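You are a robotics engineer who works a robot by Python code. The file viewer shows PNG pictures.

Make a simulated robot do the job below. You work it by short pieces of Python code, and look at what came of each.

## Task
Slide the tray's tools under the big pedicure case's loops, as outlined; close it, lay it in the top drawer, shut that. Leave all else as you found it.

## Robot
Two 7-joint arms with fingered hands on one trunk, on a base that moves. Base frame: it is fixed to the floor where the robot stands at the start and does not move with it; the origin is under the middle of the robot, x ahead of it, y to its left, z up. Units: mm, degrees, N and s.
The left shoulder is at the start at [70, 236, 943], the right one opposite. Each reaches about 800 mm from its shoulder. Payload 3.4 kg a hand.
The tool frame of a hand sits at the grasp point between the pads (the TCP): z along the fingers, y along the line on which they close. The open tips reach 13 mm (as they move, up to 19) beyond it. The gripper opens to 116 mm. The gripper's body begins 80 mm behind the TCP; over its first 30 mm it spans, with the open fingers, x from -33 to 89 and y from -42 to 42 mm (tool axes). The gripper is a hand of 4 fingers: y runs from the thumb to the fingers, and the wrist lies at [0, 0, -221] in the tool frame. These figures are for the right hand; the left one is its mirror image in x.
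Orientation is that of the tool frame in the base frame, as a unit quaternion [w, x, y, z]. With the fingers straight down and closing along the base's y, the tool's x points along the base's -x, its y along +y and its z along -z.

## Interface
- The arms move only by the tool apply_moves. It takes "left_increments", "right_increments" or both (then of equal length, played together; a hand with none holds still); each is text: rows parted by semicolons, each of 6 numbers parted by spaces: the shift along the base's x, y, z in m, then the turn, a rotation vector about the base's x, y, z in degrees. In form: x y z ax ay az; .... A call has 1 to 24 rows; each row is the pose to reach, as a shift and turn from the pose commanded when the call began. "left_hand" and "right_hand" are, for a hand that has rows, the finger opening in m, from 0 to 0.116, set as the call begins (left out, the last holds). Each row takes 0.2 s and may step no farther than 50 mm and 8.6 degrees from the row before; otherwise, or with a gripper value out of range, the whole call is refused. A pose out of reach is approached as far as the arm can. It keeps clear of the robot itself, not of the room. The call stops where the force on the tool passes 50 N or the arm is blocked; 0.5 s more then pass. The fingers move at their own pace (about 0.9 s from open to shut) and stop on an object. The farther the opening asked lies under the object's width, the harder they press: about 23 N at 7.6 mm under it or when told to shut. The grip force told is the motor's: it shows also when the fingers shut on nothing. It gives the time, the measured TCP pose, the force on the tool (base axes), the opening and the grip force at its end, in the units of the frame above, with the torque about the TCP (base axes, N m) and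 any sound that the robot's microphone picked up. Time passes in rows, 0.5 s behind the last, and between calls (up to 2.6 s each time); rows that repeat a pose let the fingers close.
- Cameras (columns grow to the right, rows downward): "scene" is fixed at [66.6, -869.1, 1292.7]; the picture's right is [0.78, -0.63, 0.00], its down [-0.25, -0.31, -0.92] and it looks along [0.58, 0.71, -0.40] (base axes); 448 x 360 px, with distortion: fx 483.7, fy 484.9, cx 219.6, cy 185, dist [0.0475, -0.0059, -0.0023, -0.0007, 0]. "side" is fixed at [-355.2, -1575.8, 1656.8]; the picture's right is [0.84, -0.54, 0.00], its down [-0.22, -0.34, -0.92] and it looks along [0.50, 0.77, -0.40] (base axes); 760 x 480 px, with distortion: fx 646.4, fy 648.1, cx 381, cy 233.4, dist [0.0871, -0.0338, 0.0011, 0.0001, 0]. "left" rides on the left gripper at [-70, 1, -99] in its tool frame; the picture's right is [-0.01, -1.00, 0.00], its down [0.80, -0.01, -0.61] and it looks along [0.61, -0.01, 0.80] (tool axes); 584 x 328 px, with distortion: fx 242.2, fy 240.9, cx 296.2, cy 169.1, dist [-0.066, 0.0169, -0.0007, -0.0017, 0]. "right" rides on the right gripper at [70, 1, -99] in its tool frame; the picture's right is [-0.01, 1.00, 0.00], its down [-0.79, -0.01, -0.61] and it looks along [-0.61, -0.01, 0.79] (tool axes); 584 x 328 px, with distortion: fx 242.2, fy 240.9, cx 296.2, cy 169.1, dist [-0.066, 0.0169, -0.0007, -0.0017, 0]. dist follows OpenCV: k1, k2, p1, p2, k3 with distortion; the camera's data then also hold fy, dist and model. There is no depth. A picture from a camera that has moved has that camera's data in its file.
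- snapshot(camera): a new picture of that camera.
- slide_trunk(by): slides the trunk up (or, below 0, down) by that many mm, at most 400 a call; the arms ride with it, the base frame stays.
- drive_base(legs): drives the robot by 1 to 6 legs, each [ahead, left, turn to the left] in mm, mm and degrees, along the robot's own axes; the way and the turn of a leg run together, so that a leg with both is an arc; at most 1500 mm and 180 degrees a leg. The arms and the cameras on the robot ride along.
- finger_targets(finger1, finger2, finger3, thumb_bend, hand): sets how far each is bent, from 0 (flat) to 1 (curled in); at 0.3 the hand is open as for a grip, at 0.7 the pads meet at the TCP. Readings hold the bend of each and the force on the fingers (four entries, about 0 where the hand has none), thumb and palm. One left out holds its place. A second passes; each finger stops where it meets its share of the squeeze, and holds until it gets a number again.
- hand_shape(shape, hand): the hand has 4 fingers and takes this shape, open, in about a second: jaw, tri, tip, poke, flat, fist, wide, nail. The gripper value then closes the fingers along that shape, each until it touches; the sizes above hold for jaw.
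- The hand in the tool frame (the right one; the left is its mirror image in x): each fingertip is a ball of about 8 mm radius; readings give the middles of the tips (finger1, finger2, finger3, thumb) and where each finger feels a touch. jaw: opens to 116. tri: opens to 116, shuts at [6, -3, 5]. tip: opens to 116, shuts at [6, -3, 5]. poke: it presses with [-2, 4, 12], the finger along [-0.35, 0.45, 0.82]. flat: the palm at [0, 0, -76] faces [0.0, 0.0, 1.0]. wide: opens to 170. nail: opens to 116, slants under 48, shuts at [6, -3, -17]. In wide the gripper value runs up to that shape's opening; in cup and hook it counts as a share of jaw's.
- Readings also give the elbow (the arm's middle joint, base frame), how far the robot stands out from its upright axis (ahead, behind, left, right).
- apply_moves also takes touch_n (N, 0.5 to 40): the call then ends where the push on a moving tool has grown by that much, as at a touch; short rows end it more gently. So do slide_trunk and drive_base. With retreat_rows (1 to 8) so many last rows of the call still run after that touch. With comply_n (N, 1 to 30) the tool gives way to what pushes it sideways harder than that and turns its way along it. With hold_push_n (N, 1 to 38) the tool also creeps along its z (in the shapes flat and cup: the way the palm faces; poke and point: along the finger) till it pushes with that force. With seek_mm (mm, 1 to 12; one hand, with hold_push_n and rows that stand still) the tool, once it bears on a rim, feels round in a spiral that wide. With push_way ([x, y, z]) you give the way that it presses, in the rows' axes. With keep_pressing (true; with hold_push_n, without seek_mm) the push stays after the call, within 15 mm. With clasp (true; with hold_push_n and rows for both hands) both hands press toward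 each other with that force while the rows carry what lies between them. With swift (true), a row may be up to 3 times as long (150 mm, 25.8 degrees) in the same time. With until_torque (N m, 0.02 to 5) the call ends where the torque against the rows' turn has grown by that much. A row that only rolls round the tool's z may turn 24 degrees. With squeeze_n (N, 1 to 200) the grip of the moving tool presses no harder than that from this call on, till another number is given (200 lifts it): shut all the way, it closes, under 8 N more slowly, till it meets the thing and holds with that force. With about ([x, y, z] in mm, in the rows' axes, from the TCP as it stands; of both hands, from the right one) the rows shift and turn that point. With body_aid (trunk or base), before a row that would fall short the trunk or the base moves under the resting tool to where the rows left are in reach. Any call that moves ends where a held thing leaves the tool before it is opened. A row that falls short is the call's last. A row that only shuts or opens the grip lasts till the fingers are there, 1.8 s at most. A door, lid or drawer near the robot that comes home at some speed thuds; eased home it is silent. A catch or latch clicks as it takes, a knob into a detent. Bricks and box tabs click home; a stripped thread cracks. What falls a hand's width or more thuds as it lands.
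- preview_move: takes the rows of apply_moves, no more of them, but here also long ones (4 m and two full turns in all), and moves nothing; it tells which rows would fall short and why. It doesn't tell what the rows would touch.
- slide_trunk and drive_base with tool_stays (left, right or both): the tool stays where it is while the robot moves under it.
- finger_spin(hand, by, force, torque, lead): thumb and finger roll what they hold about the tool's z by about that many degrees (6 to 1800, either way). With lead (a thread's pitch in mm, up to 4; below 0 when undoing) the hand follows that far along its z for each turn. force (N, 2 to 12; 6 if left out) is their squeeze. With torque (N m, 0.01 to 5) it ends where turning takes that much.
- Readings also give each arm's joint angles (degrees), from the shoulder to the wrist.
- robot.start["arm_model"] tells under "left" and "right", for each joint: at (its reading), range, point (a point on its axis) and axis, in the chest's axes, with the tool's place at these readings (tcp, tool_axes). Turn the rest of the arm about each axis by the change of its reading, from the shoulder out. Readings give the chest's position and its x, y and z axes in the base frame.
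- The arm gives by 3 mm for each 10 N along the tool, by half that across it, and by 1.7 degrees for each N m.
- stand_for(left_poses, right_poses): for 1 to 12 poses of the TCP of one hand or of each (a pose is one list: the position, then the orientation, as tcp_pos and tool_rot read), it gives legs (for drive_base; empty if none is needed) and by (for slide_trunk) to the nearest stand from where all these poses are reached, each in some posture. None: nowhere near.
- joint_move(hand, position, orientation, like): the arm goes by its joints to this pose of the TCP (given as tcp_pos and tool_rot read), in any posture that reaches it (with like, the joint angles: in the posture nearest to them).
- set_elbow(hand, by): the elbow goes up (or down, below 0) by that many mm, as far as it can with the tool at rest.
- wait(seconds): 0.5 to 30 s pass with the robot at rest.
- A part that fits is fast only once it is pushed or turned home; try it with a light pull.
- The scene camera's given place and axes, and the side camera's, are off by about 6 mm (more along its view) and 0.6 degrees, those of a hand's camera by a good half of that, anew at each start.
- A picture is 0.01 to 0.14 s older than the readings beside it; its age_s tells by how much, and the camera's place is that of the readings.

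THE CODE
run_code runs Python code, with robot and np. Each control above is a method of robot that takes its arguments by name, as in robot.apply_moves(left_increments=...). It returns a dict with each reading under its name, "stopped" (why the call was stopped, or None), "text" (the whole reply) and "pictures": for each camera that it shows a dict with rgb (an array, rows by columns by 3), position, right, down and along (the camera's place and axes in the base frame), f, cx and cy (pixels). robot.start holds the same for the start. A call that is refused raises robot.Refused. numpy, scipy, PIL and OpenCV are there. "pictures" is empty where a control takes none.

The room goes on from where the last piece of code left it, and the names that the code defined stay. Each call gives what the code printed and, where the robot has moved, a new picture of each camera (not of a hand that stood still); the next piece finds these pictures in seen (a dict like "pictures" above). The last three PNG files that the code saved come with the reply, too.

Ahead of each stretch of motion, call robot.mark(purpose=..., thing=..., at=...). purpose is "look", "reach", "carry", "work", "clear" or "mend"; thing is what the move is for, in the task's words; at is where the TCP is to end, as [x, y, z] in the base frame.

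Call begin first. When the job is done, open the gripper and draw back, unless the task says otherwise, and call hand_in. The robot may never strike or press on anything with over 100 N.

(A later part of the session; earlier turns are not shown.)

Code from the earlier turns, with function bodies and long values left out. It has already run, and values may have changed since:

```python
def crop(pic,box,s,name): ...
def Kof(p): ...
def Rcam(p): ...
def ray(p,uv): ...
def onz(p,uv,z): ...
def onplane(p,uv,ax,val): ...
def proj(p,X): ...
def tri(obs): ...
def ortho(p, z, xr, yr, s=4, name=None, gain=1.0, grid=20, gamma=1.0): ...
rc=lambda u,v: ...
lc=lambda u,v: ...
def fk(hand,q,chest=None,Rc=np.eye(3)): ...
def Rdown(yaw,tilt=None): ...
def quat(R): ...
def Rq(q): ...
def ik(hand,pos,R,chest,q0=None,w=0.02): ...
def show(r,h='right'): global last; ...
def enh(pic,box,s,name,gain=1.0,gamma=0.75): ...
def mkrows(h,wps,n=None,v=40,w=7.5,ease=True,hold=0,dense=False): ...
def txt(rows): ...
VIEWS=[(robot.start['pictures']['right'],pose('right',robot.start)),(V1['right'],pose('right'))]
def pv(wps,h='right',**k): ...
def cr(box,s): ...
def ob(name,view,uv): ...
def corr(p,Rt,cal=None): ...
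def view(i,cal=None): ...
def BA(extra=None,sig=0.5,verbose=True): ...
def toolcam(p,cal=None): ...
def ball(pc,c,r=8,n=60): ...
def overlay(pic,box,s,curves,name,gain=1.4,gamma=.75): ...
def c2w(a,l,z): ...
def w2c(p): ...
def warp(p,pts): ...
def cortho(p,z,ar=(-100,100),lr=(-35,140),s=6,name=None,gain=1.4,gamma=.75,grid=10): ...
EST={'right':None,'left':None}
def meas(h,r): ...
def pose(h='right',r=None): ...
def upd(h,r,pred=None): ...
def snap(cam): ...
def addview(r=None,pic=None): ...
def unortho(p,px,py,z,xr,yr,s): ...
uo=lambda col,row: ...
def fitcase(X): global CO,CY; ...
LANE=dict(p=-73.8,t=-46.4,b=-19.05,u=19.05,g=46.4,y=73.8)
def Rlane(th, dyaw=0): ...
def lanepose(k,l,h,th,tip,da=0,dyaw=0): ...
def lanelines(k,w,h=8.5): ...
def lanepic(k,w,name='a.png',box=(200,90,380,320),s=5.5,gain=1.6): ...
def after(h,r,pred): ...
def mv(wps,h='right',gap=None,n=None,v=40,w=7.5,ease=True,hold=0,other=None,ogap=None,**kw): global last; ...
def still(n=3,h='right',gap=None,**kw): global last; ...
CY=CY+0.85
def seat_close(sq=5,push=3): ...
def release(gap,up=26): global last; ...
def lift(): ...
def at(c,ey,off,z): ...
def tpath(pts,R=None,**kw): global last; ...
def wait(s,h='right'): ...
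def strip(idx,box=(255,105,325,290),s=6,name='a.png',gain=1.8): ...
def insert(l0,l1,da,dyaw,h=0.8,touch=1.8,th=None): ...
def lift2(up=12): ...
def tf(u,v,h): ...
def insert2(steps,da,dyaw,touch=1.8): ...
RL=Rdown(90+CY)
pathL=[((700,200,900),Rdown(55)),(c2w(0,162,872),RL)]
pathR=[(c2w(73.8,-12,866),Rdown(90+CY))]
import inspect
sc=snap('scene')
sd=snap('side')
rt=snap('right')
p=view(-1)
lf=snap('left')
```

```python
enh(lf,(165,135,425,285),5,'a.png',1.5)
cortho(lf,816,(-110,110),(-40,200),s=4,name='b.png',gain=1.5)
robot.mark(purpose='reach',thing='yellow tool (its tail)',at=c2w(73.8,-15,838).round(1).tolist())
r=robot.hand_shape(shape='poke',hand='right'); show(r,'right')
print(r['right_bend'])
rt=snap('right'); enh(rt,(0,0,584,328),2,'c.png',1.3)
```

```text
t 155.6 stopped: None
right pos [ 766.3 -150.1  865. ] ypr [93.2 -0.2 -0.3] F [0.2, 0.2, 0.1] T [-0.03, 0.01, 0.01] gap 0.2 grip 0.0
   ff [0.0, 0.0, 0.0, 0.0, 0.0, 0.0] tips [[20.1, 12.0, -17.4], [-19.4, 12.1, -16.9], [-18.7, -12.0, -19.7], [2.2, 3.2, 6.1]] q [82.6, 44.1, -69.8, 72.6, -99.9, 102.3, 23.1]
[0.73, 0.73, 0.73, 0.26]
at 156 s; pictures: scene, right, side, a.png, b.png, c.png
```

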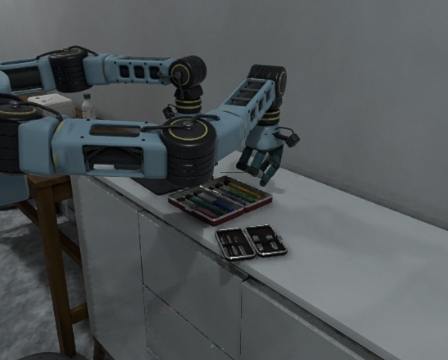

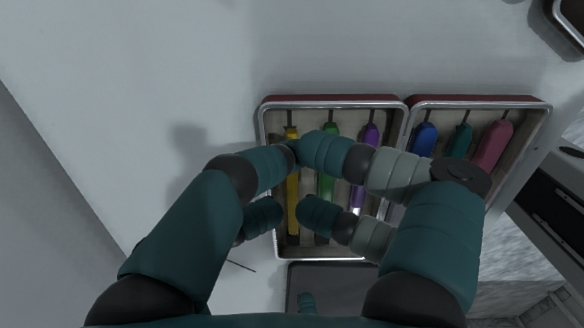

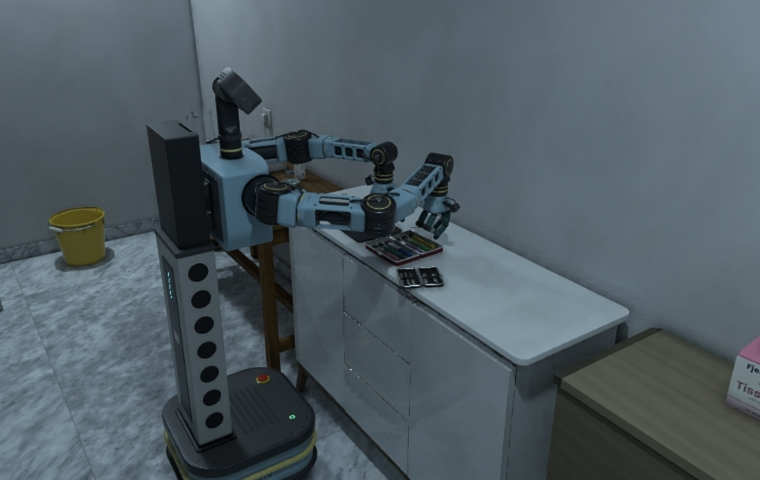

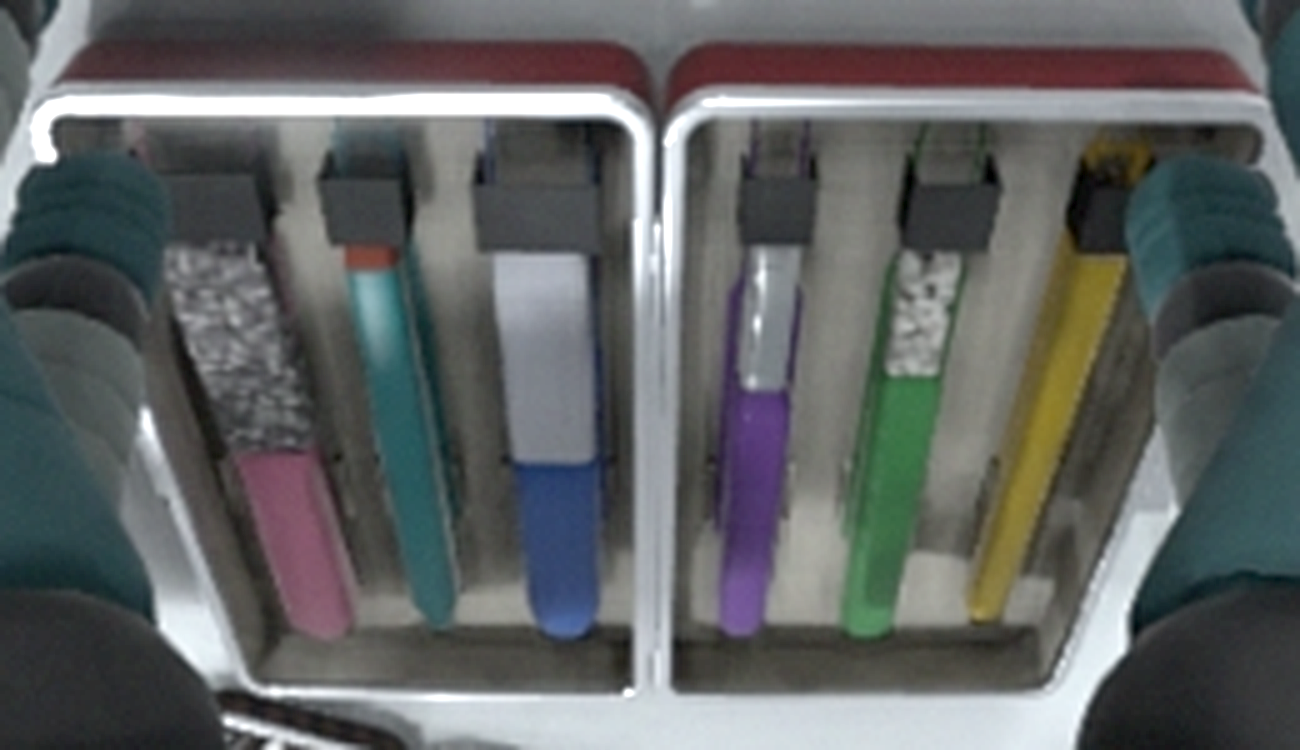

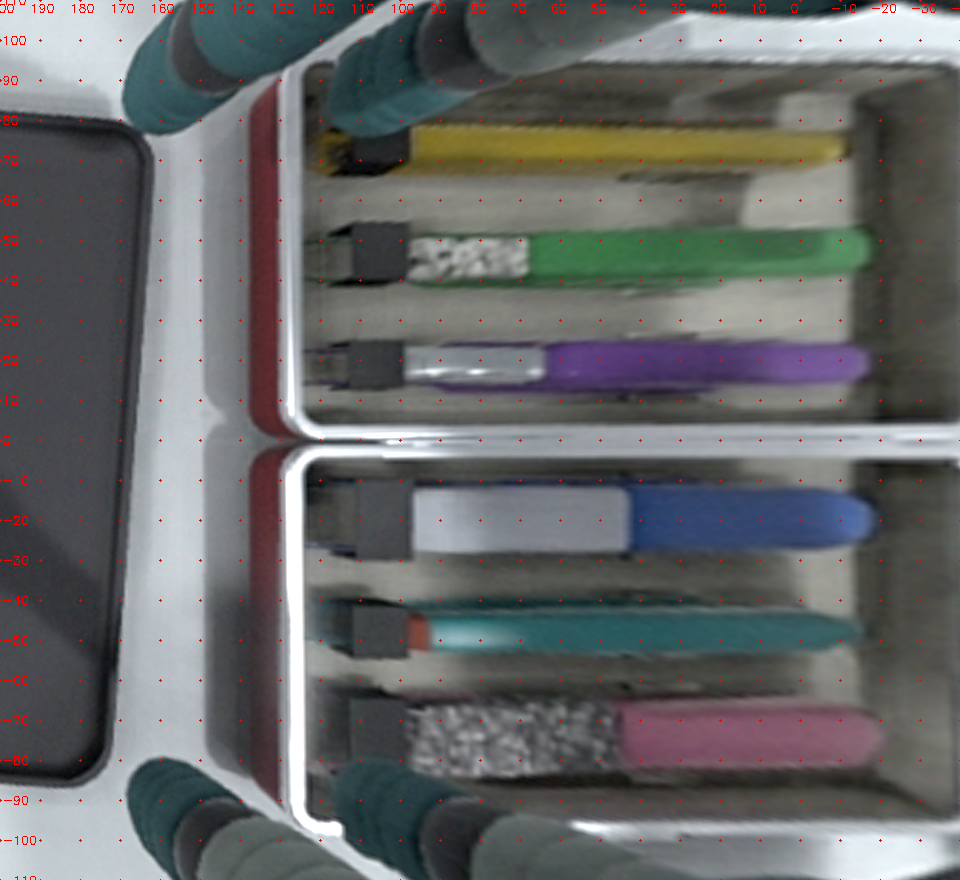

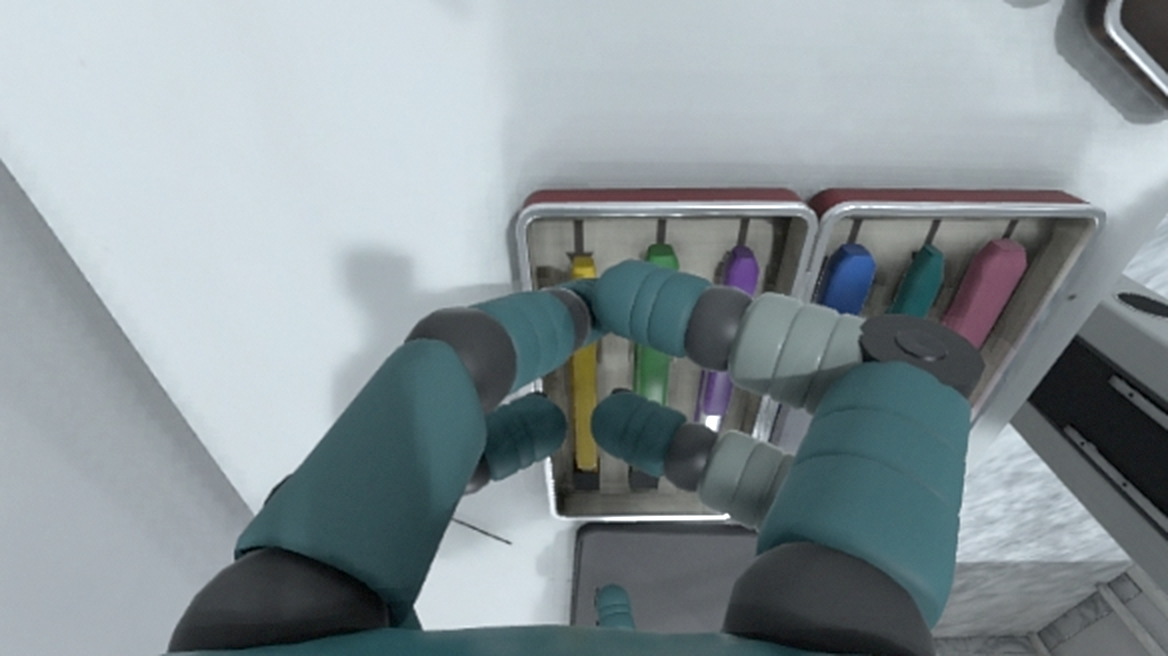

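```python
BALL=np.array([1.5,2.0,5.8]); RP=Rdown(90+CY)
def ballpos(): t,R=pose('right'); return t+R@BALL
def tcp_for(a,l,z,R=None): R=RP if R is None else R; return c2w(a,l,z)-R@BALL
EST['right']=(np.array([767.0,-150.0,865.1]),pose('right')[1])
print(w2c(pose('left')[0]))
r=mv([(tcp_for(73.6,-15.0,826),RP)],n=8,other=[(c2w(0,160.5,830.5),RL)],touch_n=2)
print('ball',w2c(ballpos()),'left',w2c(pose('left')[0]))
lf=snap('left'); enh(lf,(100,90,484,300),3.4,'a.png',1.5)
rt=snap('right'); enh(rt,(150,30,584,300),3,'b.png',1.3)
```

```text
[ -1.3 160.8 870.1]
t 157.8 stopped: None
left pos [683.7  19.8 831.6] ypr [93.6  0.  -0.2] F [-0.4, 0.9, 0.6] T [-0.02, 0.01, 0.02] gap 109.6 grip 0.1
   ff [0.1, 0.1, 0.1, 0.1, 0.0, 0.0] tips [[-18.5, 62.9, 3.6], [19.7, 62.1, 5.3], [18.7, -62.5, 3.7], [-19.5, -62.5, 5.0]] q [92.8, -16.2, -92.5, 48.6, -86.1, 89.1, 68.4]
right pos [ 770.7 -148.9  832.7] ypr [93.2 -0.2 -0.3] F [0.8, 1.1, -0.7] T [0.04, -0.01, 0.0] gap 0.2 grip 0.1
   ff [0.1, 0.0, 0.0, 0.0, 0.0, 0.0] tips [[19.1, 13.1, -21.2], [-19.1, 11.7, -20.7], [-19.3, -12.8, -22.0], [1.1, 1.2, 5.8]] q [79.5, 43.7, -70.9, 72.0, -101.2, 98.5, 22.8]
  > left joints allow a turn about the tool's z of: [240.0, -100.0]
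  > right joints allow a turn about the tool's z of: [150.0, -190.0]
  meas-pred [1.5 1.4 1.6] rot [0.17, -0.32, -0.27] cam-read [ 1.1 -0.1  1.5]
  view 74 est [ 771.2 -148.9  833.4] touch None
  meas-pred [0.1 1.1 1.1] rot [0.0, -0.16, 0.05] 
ball [ 75.2 -13.7 827.6] left [  0.1 161.2 831.2]
at 158 s; pictures: scene, right, left, side, a.png, b.png
```

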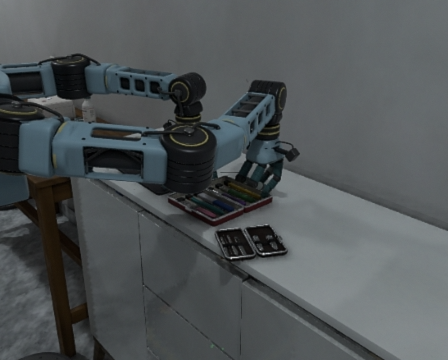

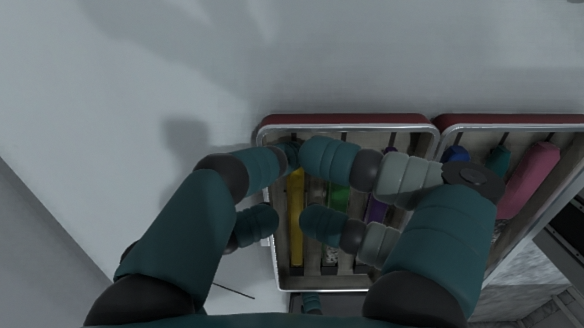

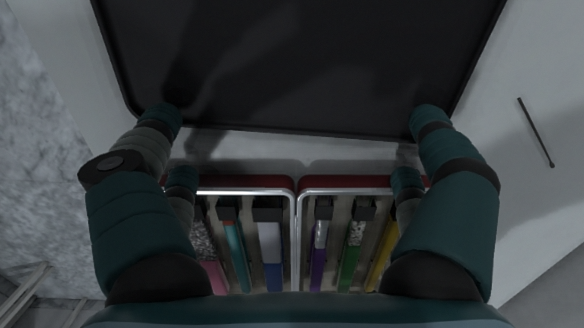

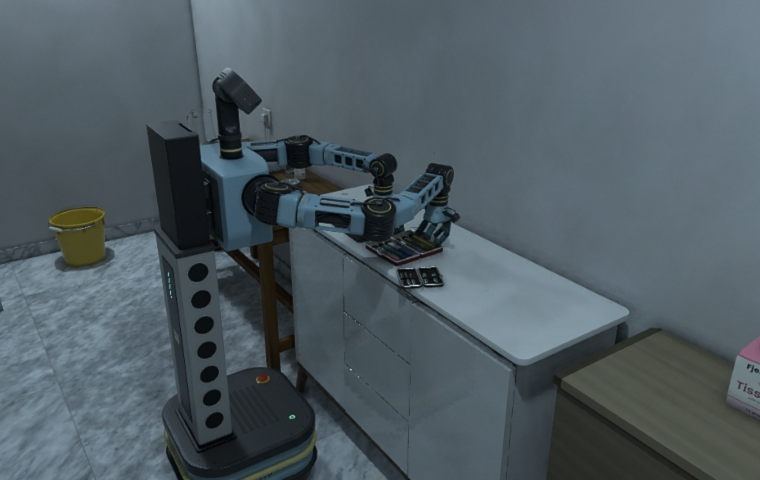

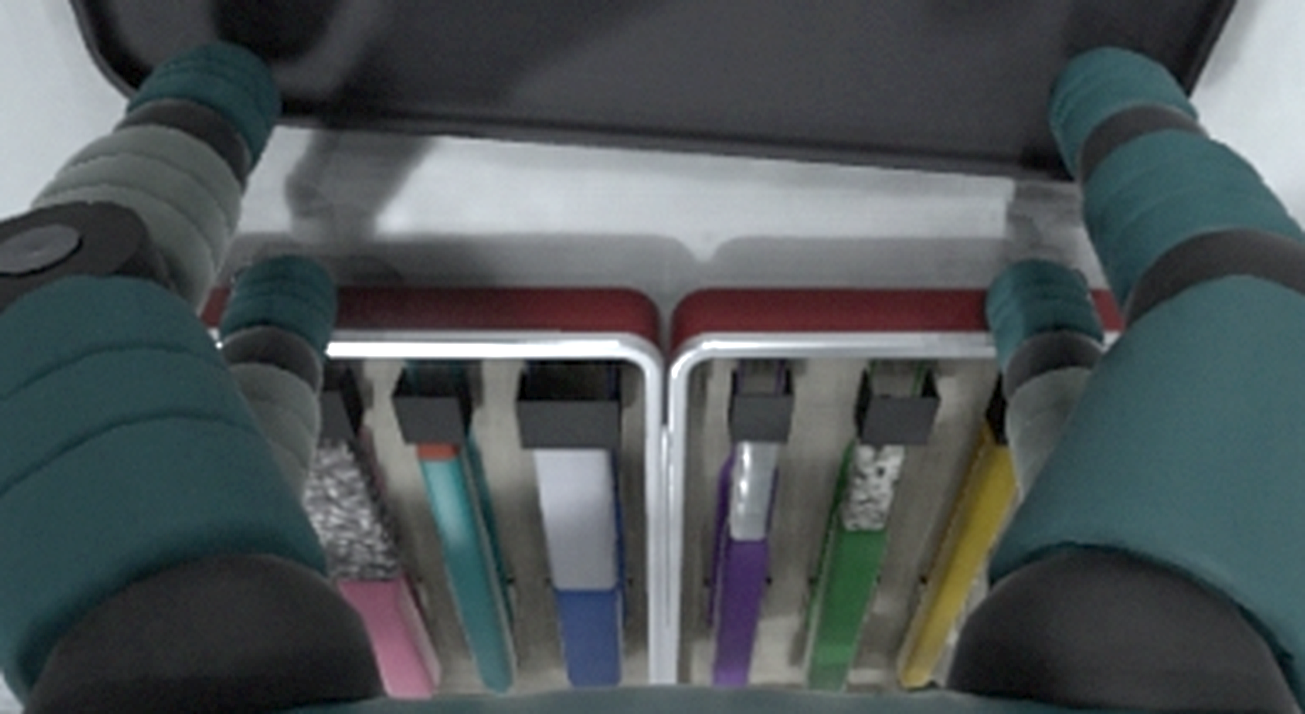

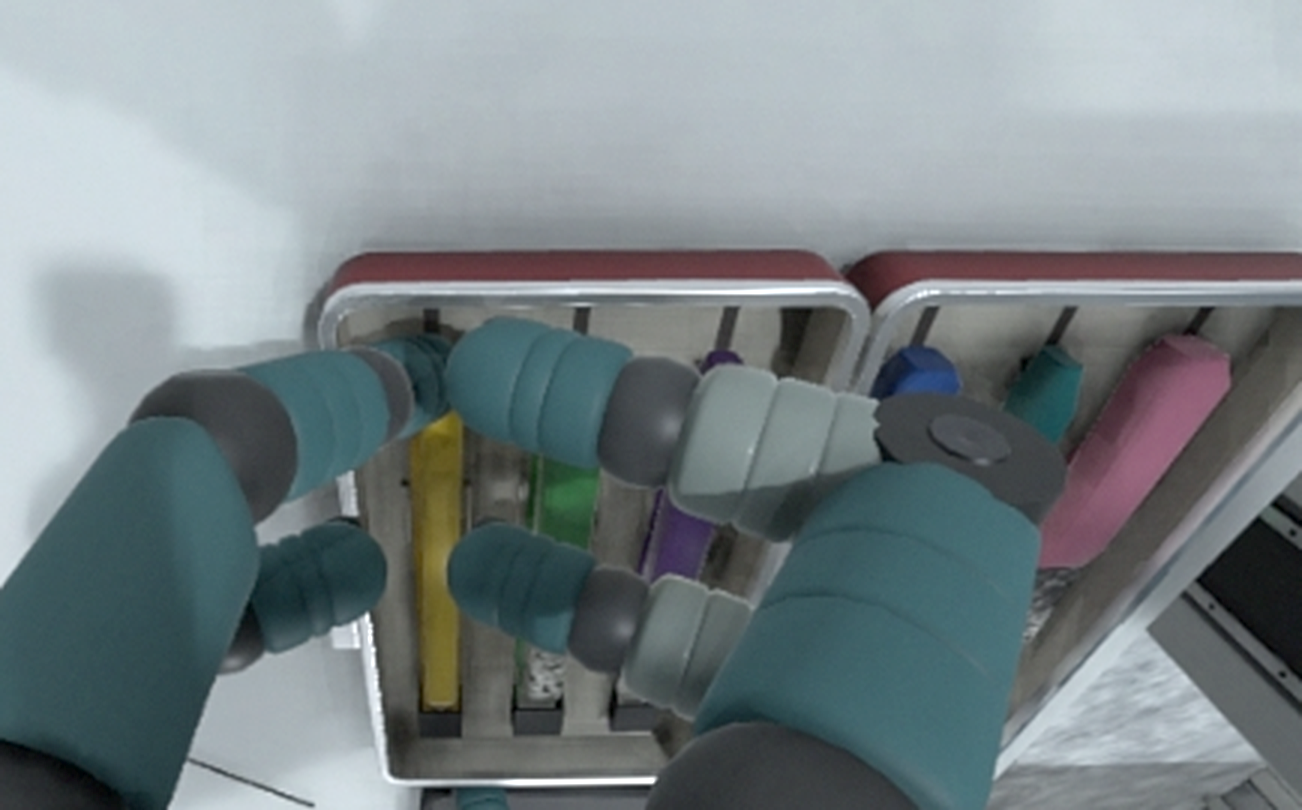

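```python
BALL=np.array([1.2,1.4,5.8])
robot.mark(purpose='work',thing='yellow tool (slide it under its loop)',at=tcp_for(73.8,3,824.5).round(1).tolist())
r=mv([(tcp_for(74,-11,825),None),(tcp_for(73.8,-5,824.3),None),(tcp_for(73.8,3,824.3),None)],n=10,touch_n=7)
print('ball',w2c(ballpos()),'leftF',r['left_force'],r['left_finger forces'])
lf=snap('left'); enh(lf,(100,90,484,300),3.4,'a.png',1.5)
rt=snap('right'); enh(rt,(150,30,584,300),3,'b.png',1.3)
cortho(view(-1),815,(-110,110),(-40,160),s=4,name='c.png',gain=1.5)
```

```text
t 160.3 stopped: None
right pos [ 765.9 -133.7  830.8] ypr [93.6 -0.1 -0.1] F [0.1, -2.3, 1.7] T [-0.02, -0.03, -0.02] gap 0.2 grip 0.0
   ff [0.1, 0.0, 0.1, 0.0, 3.8, 0.0] tips [[19.1, 13.1, -21.2], [-19.1, 11.7, -20.7], [-19.3, -12.8, -22.0], [1.1, 1.2, 5.8]] q [79.0, 43.0, -71.0, 73.9, -101.3, 98.3, 25.0]
  > right joints allow a turn about the tool's z of: [150.0, -190.0]
  meas-pred [-1.5 -0.8  0.3] rot [-0.09, 0.24, 0.41] cam-read [ 1.7  0.4 -0.8]
  view 75 est [ 767.4 -133.2  830.3] touch [None, None, None, [-1.3, -1.8, 13.7]]
ball [ 72.9   2.6 824.5] leftF [-0.6, 2.0, 0.2] [0.1, 0.3, 1.1, 0.1, 0.0, 0.1]
at 160 s; pictures: scene, right, side, a.png, b.png, c.png
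```

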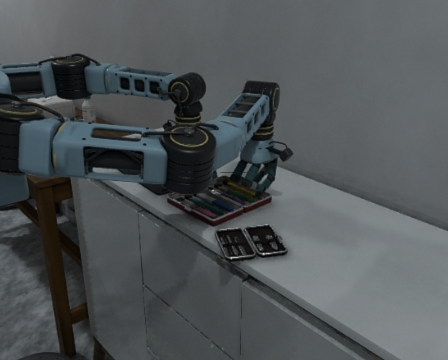

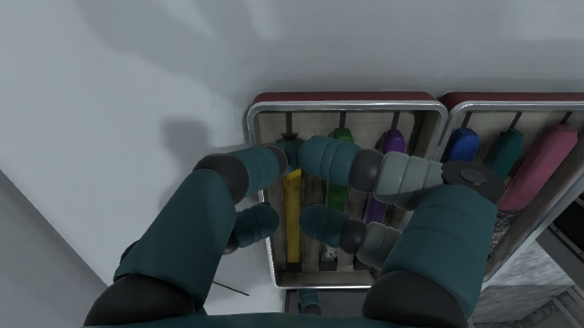

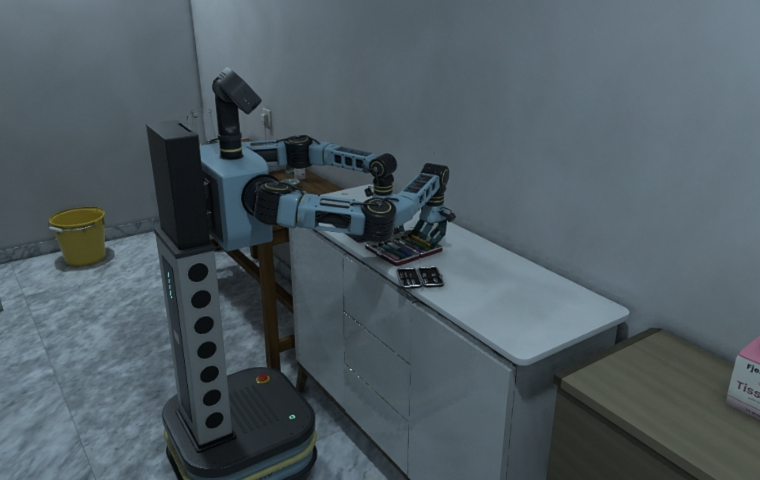

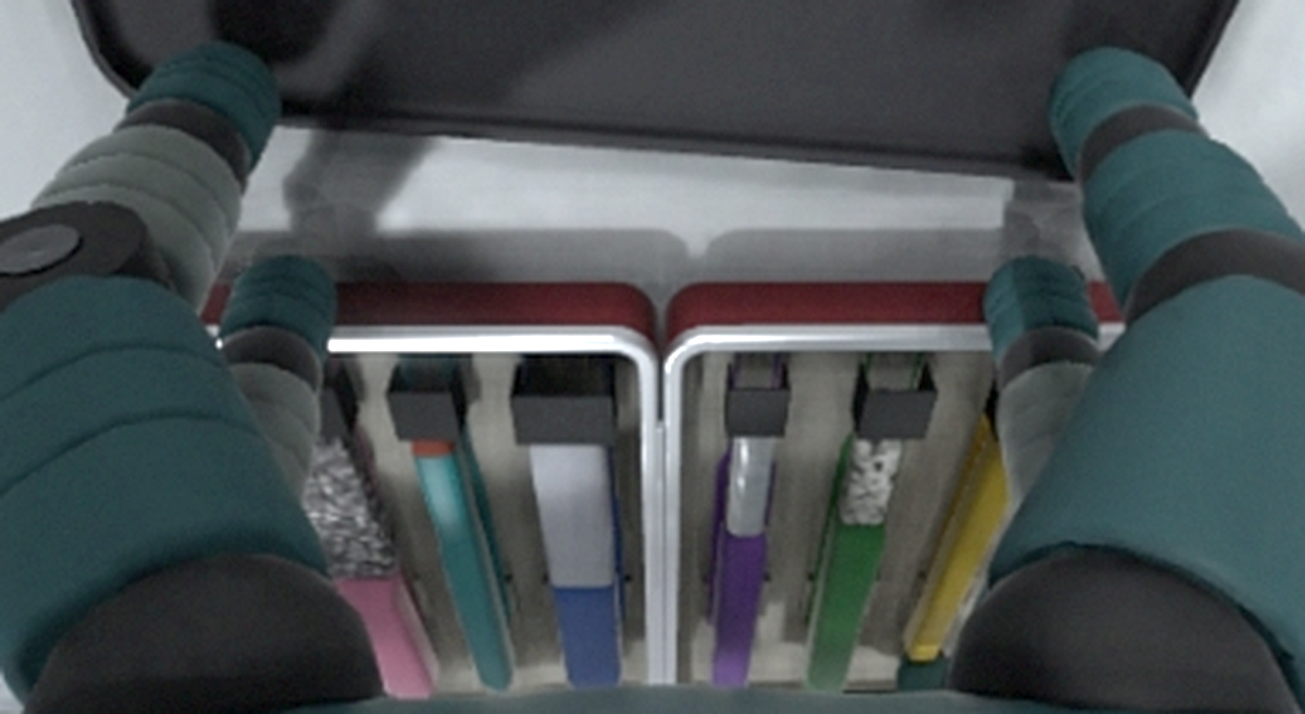

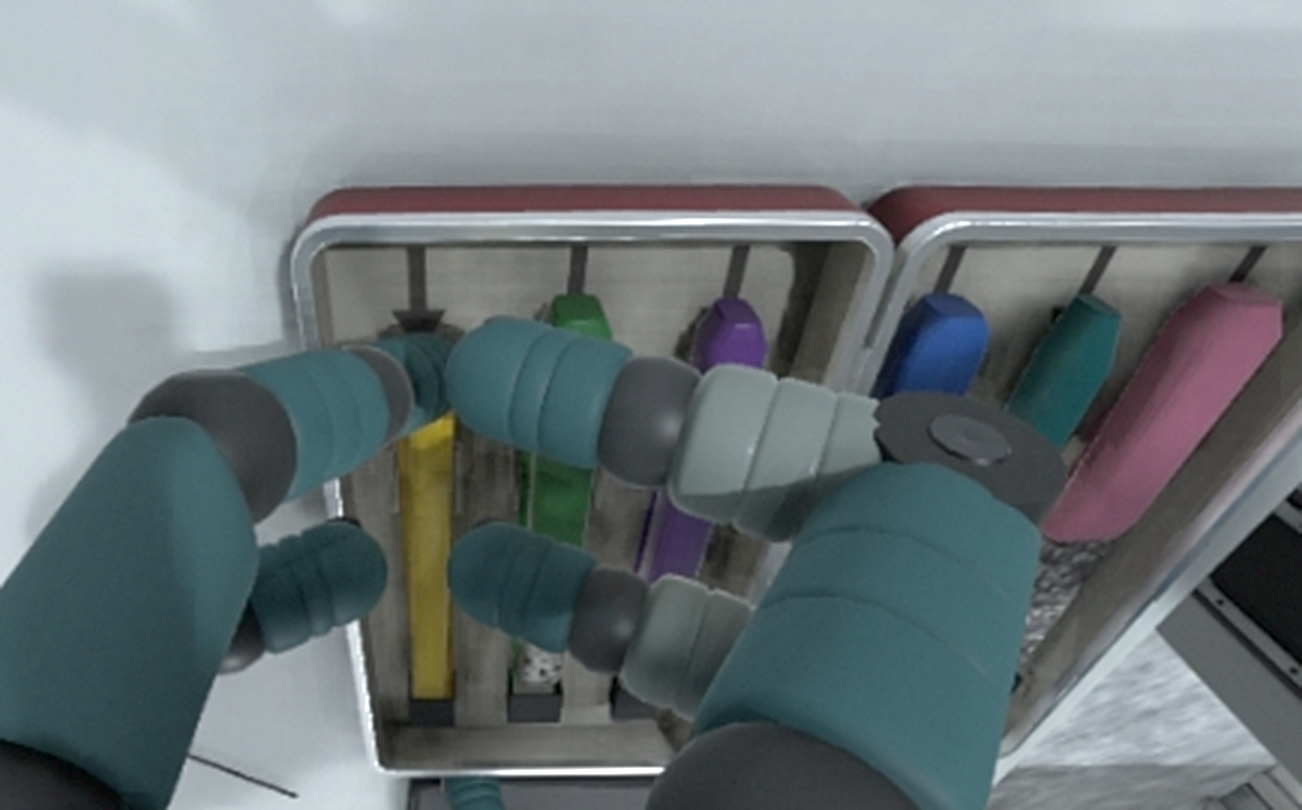

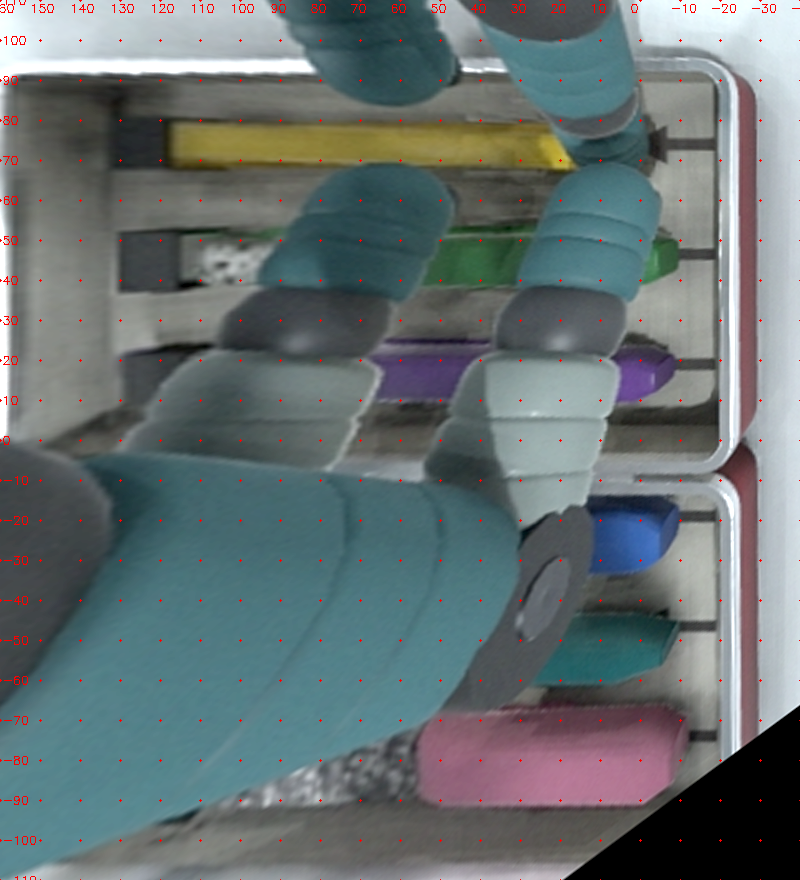

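```python
r=mv([(tcp_for(73.6,6.2,824.3),None)],n=5,ease=False,hold=2,touch_n=4)
print('ball',w2c(ballpos()),'leftF',r['left_force'],r['left_finger forces'],r.get('right_mean force'))
lf2=snap('left'); enh(lf2,(100,90,484,300),3.4,'a.png',1.5)
cortho(view(-1),815,(-110,110),(-40,160),s=4,name='c.png',gain=1.5)
```

```text
t 162.1 stopped: None
right pos [ 769.3 -129.3  829.7] ypr [93.6  0.  -0.2] F [-0.7, -0.9, 2.7] T [-0.03, -0.03, -0.03] gap 0.2 grip 0.0
   ff [0.0, 0.0, 0.0, 0.0, 3.3, 0.0] tips [[19.1, 13.1, -21.2], [-19.1, 11.7, -20.7], [-19.3, -12.8, -22.0], [0.8, 1.3, 5.8]] q [79.1, 42.4, -71.1, 73.7, -101.3, 98.3, 25.2]
  > right joints allow a turn about the tool's z of: [150.0, -190.0]
  meas-pred [1.  0.3 0.5] rot [-0.11, 0.01, 0.16] cam-read [-0.8  0.2  1.9]
  view 76 est [ 768.5 -129.3  830.4] touch [None, None, None, [0.9, -1.2, 14.2]]
ball [ 74.2   6.4 824.6] leftF [-1.3, 1.4, 0.3] [0.1, 0.2, 0.8, 0.1, 0.0, 0.0] [0.33, -0.77, 2.06]
at 162 s; pictures: scene, right, side, a.png, c.png
```

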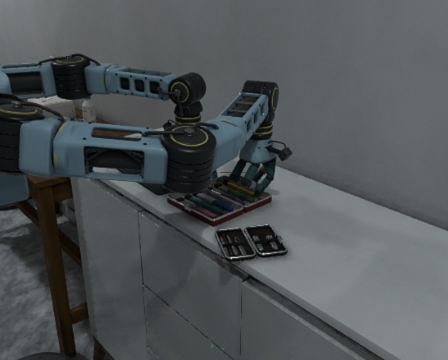

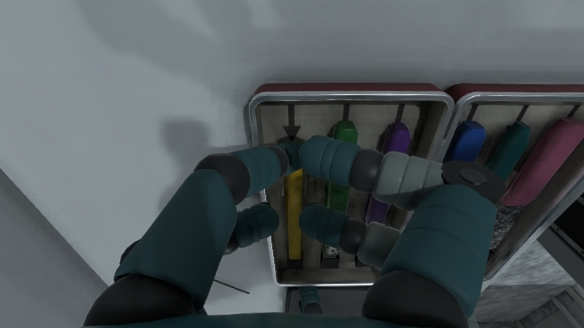

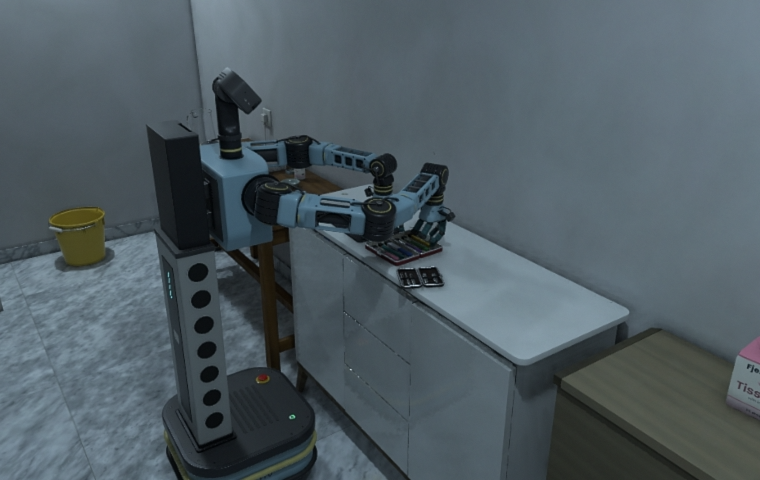

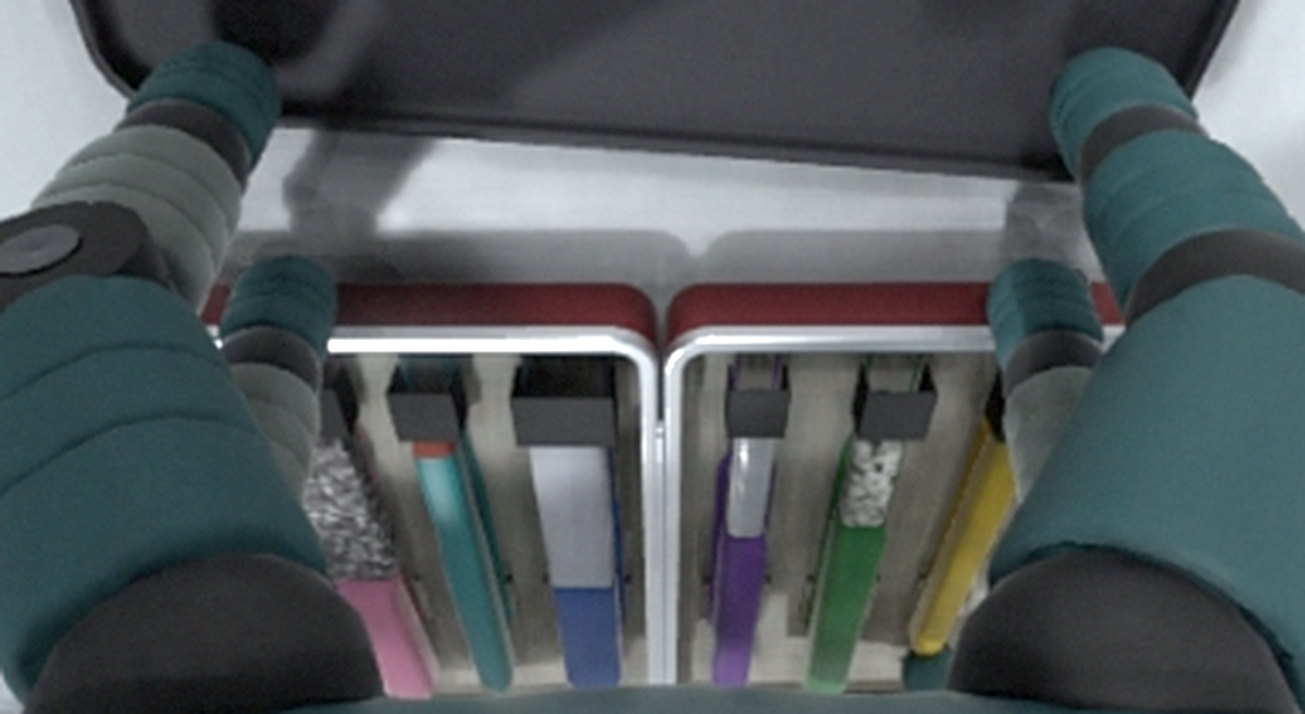

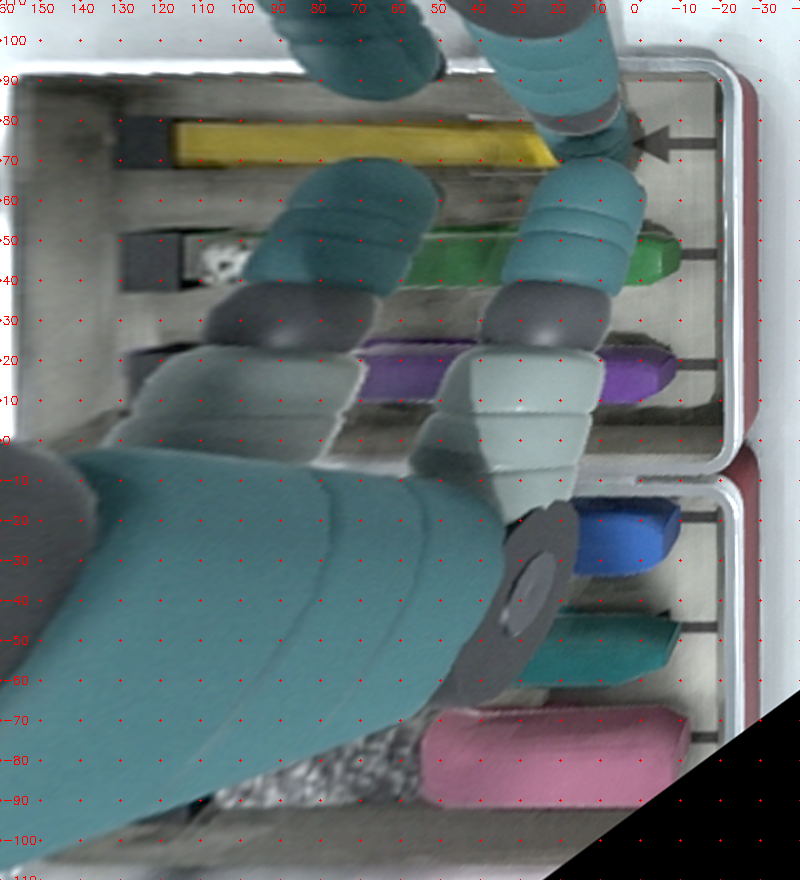

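```python
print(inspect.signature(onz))
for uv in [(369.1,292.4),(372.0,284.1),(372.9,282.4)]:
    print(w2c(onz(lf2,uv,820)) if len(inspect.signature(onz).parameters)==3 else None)
enh(lf2,(330,230,420,300),12,'a.png',1.6)
rt=snap('right'); enh(rt,(240,80,370,290),6,'b.png',1.5)
```

```text
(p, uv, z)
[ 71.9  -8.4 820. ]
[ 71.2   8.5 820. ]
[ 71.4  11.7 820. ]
at 162 s; pictures: a.png, b.png
```

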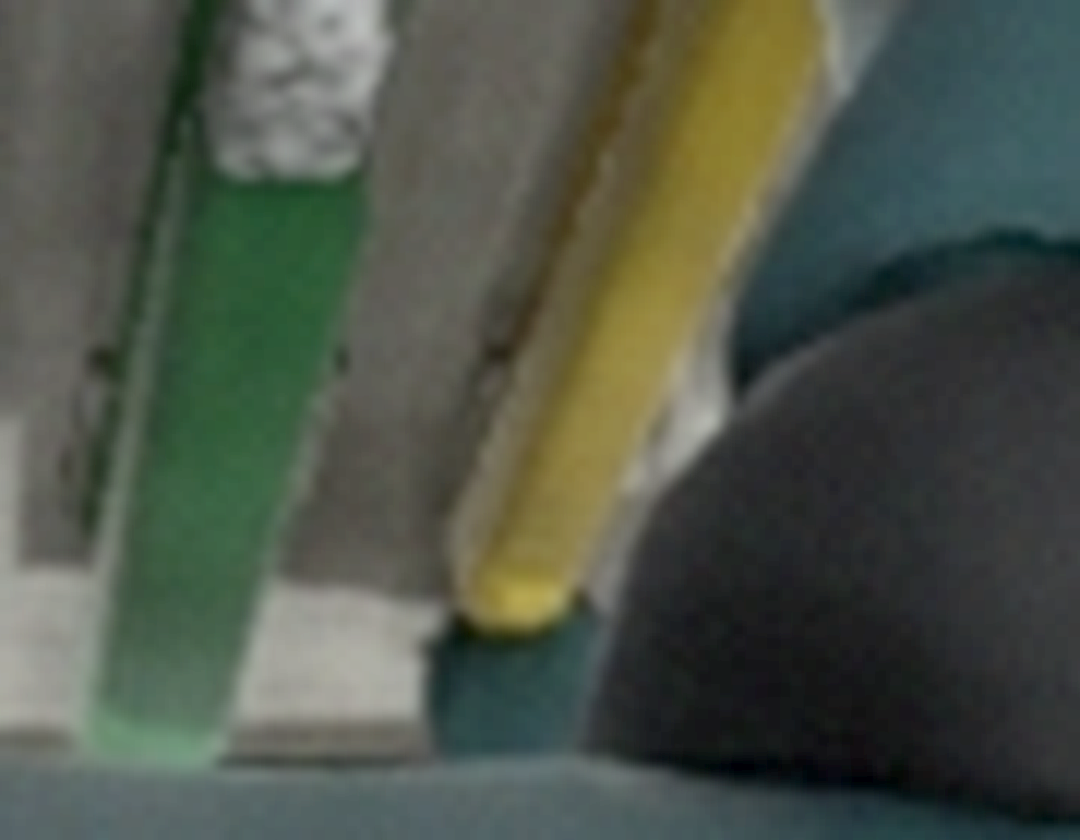

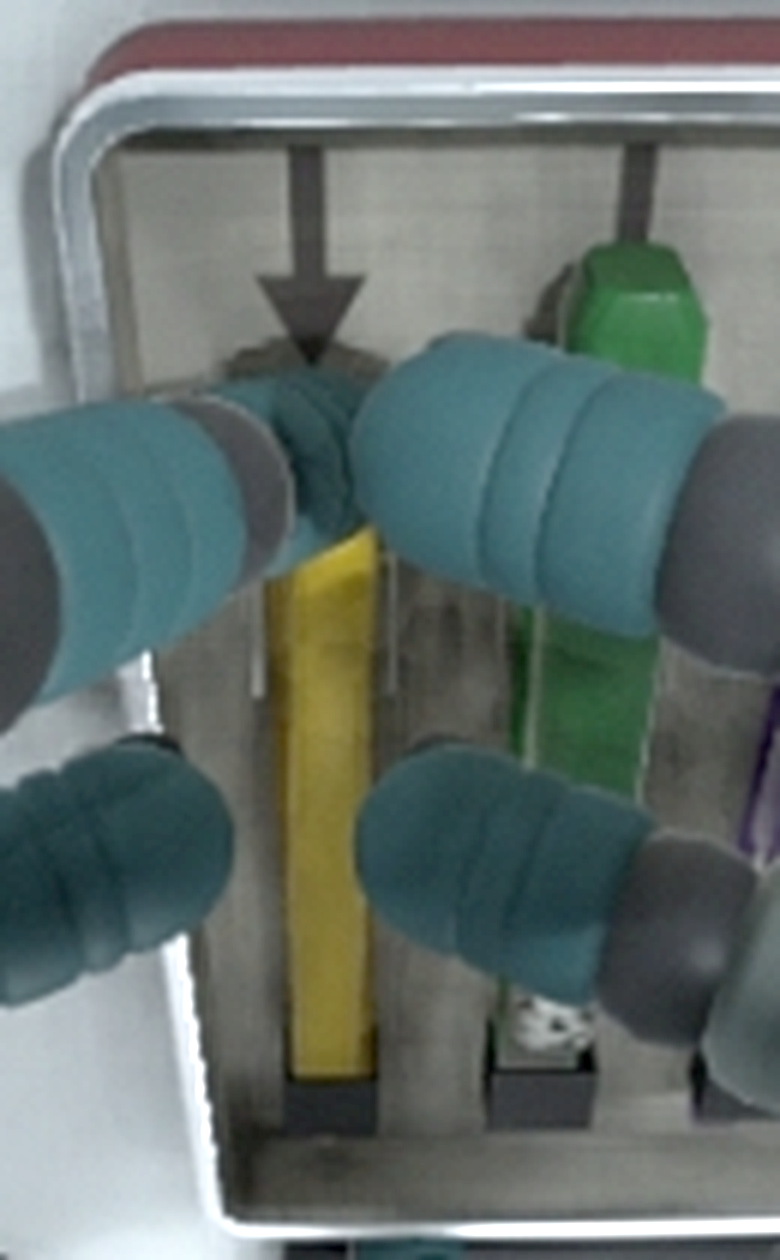

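```python
CO=c2w(0,2.3,0); print(CO,w2c(ballpos()))
def rows_from(pts,h='right'):
    p0,R0=pose(h); return [np.r_[(np.array(p)-p0)/1000,0,0,0] for p in pts]
def run_pts(pts,h='right',**kw):
    global last
    rows=rows_from(pts,h); pred=(np.array(pts[-1],float),pose(h)[1])
    r=robot.apply_moves(**{h+'_increments':txt(rows)},**kw); last=r; show(r,h); after(h,r,pred); return r
def goto_tail(k,l0,z0,zt=835.5):
    a0,lb,zb=w2c(ballpos()); a1=LANE[k]
    robot.mark(purpose='reach',thing=NAMES[k]+' tool (its tail)',at=tcp_for(a1,l0,z0).round(1).tolist())
    d=a1-a0
    P=[(a0,lb-3,zb+0.55*(zt-zb)),(a0+0.15*d,lb-7,zt),(a0+0.55*d,(lb-7+l0)/2,zt+1),(a0+0.9*d,l0+0.5,zt+0.5),(a1,l0,zt-1.5),(a1,l0,(zt-1.5+z0)/2),(a1,l0,z0)]
    return run_pts([tcp_for(*p) for p in P])
def push(k,l1,z1,tn=7,n=8):
    a0,lb,zb=w2c(ballpos()); a1=LANE[k]
    robot.mark(purpose='work',thing=NAMES[k]+' tool (slide it under its loop)',at=tcp_for(a1,l1,z1).round(1).tolist())
    vel=np.ones(n); vel[0]=.6; vel[-1]=.4; vel[-2]=.7; u=np.cumsum(vel)/vel.sum()
    return run_pts([tcp_for(a0+(a1-a0)*min(1,3*x),lb+(l1-lb)*x,zb+(z1-zb)*min(1,2.5*x)) for x in u],touch_n=tn)
NAMES=dict(y='yellow',g='green',u='purple',b='blue',t='teal',p='pink')
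r=goto_tail('g',-15.3,830)
print('ball',w2c(ballpos()))
cortho(view(-1),815,(-110,110),(-40,160),s=4,name='c.png',gain=1.5)
rt=snap('right'); enh(rt,(180,80,400,300),5,'b.png',1.5)
```

```text
[ 693.3 -139.2    0. ] [ 74.2   4.1 824.6]
t 164.1 stopped: None
right pos [ 742.2 -151.3  837.3] ypr [93.6 -0.1 -0.2] F [0.8, -1.6, 5.4] T [0.01, -0.03, -0.01] gap 0.2 grip 0.0
   ff [0.0, 0.0, 0.1, 0.0, 5.7, 0.0] tips [[19.1, 13.1, -21.2], [-19.1, 11.7, -20.7], [-19.3, -12.8, -22.0], [1.2, 2.2, 4.7]] q [77.8, 49.7, -69.8, 82.1, -99.6, 99.1, 26.4]
  > right joints allow a turn about the tool's z of: [140.0, -190.0]
  meas-pred [ 0.3 -0.5  1.9] rot [0.04, -0.07, 0.07] cam-read [-0.   1.   0.9]
  view 77 est [ 742.2 -150.8  837.7] touch [None, None, None, [-2.5, 0.5, 13.2]]
ball [ 46.7 -15.8 831.9]
at 164 s; pictures: scene, right, side, c.png, b.png
```

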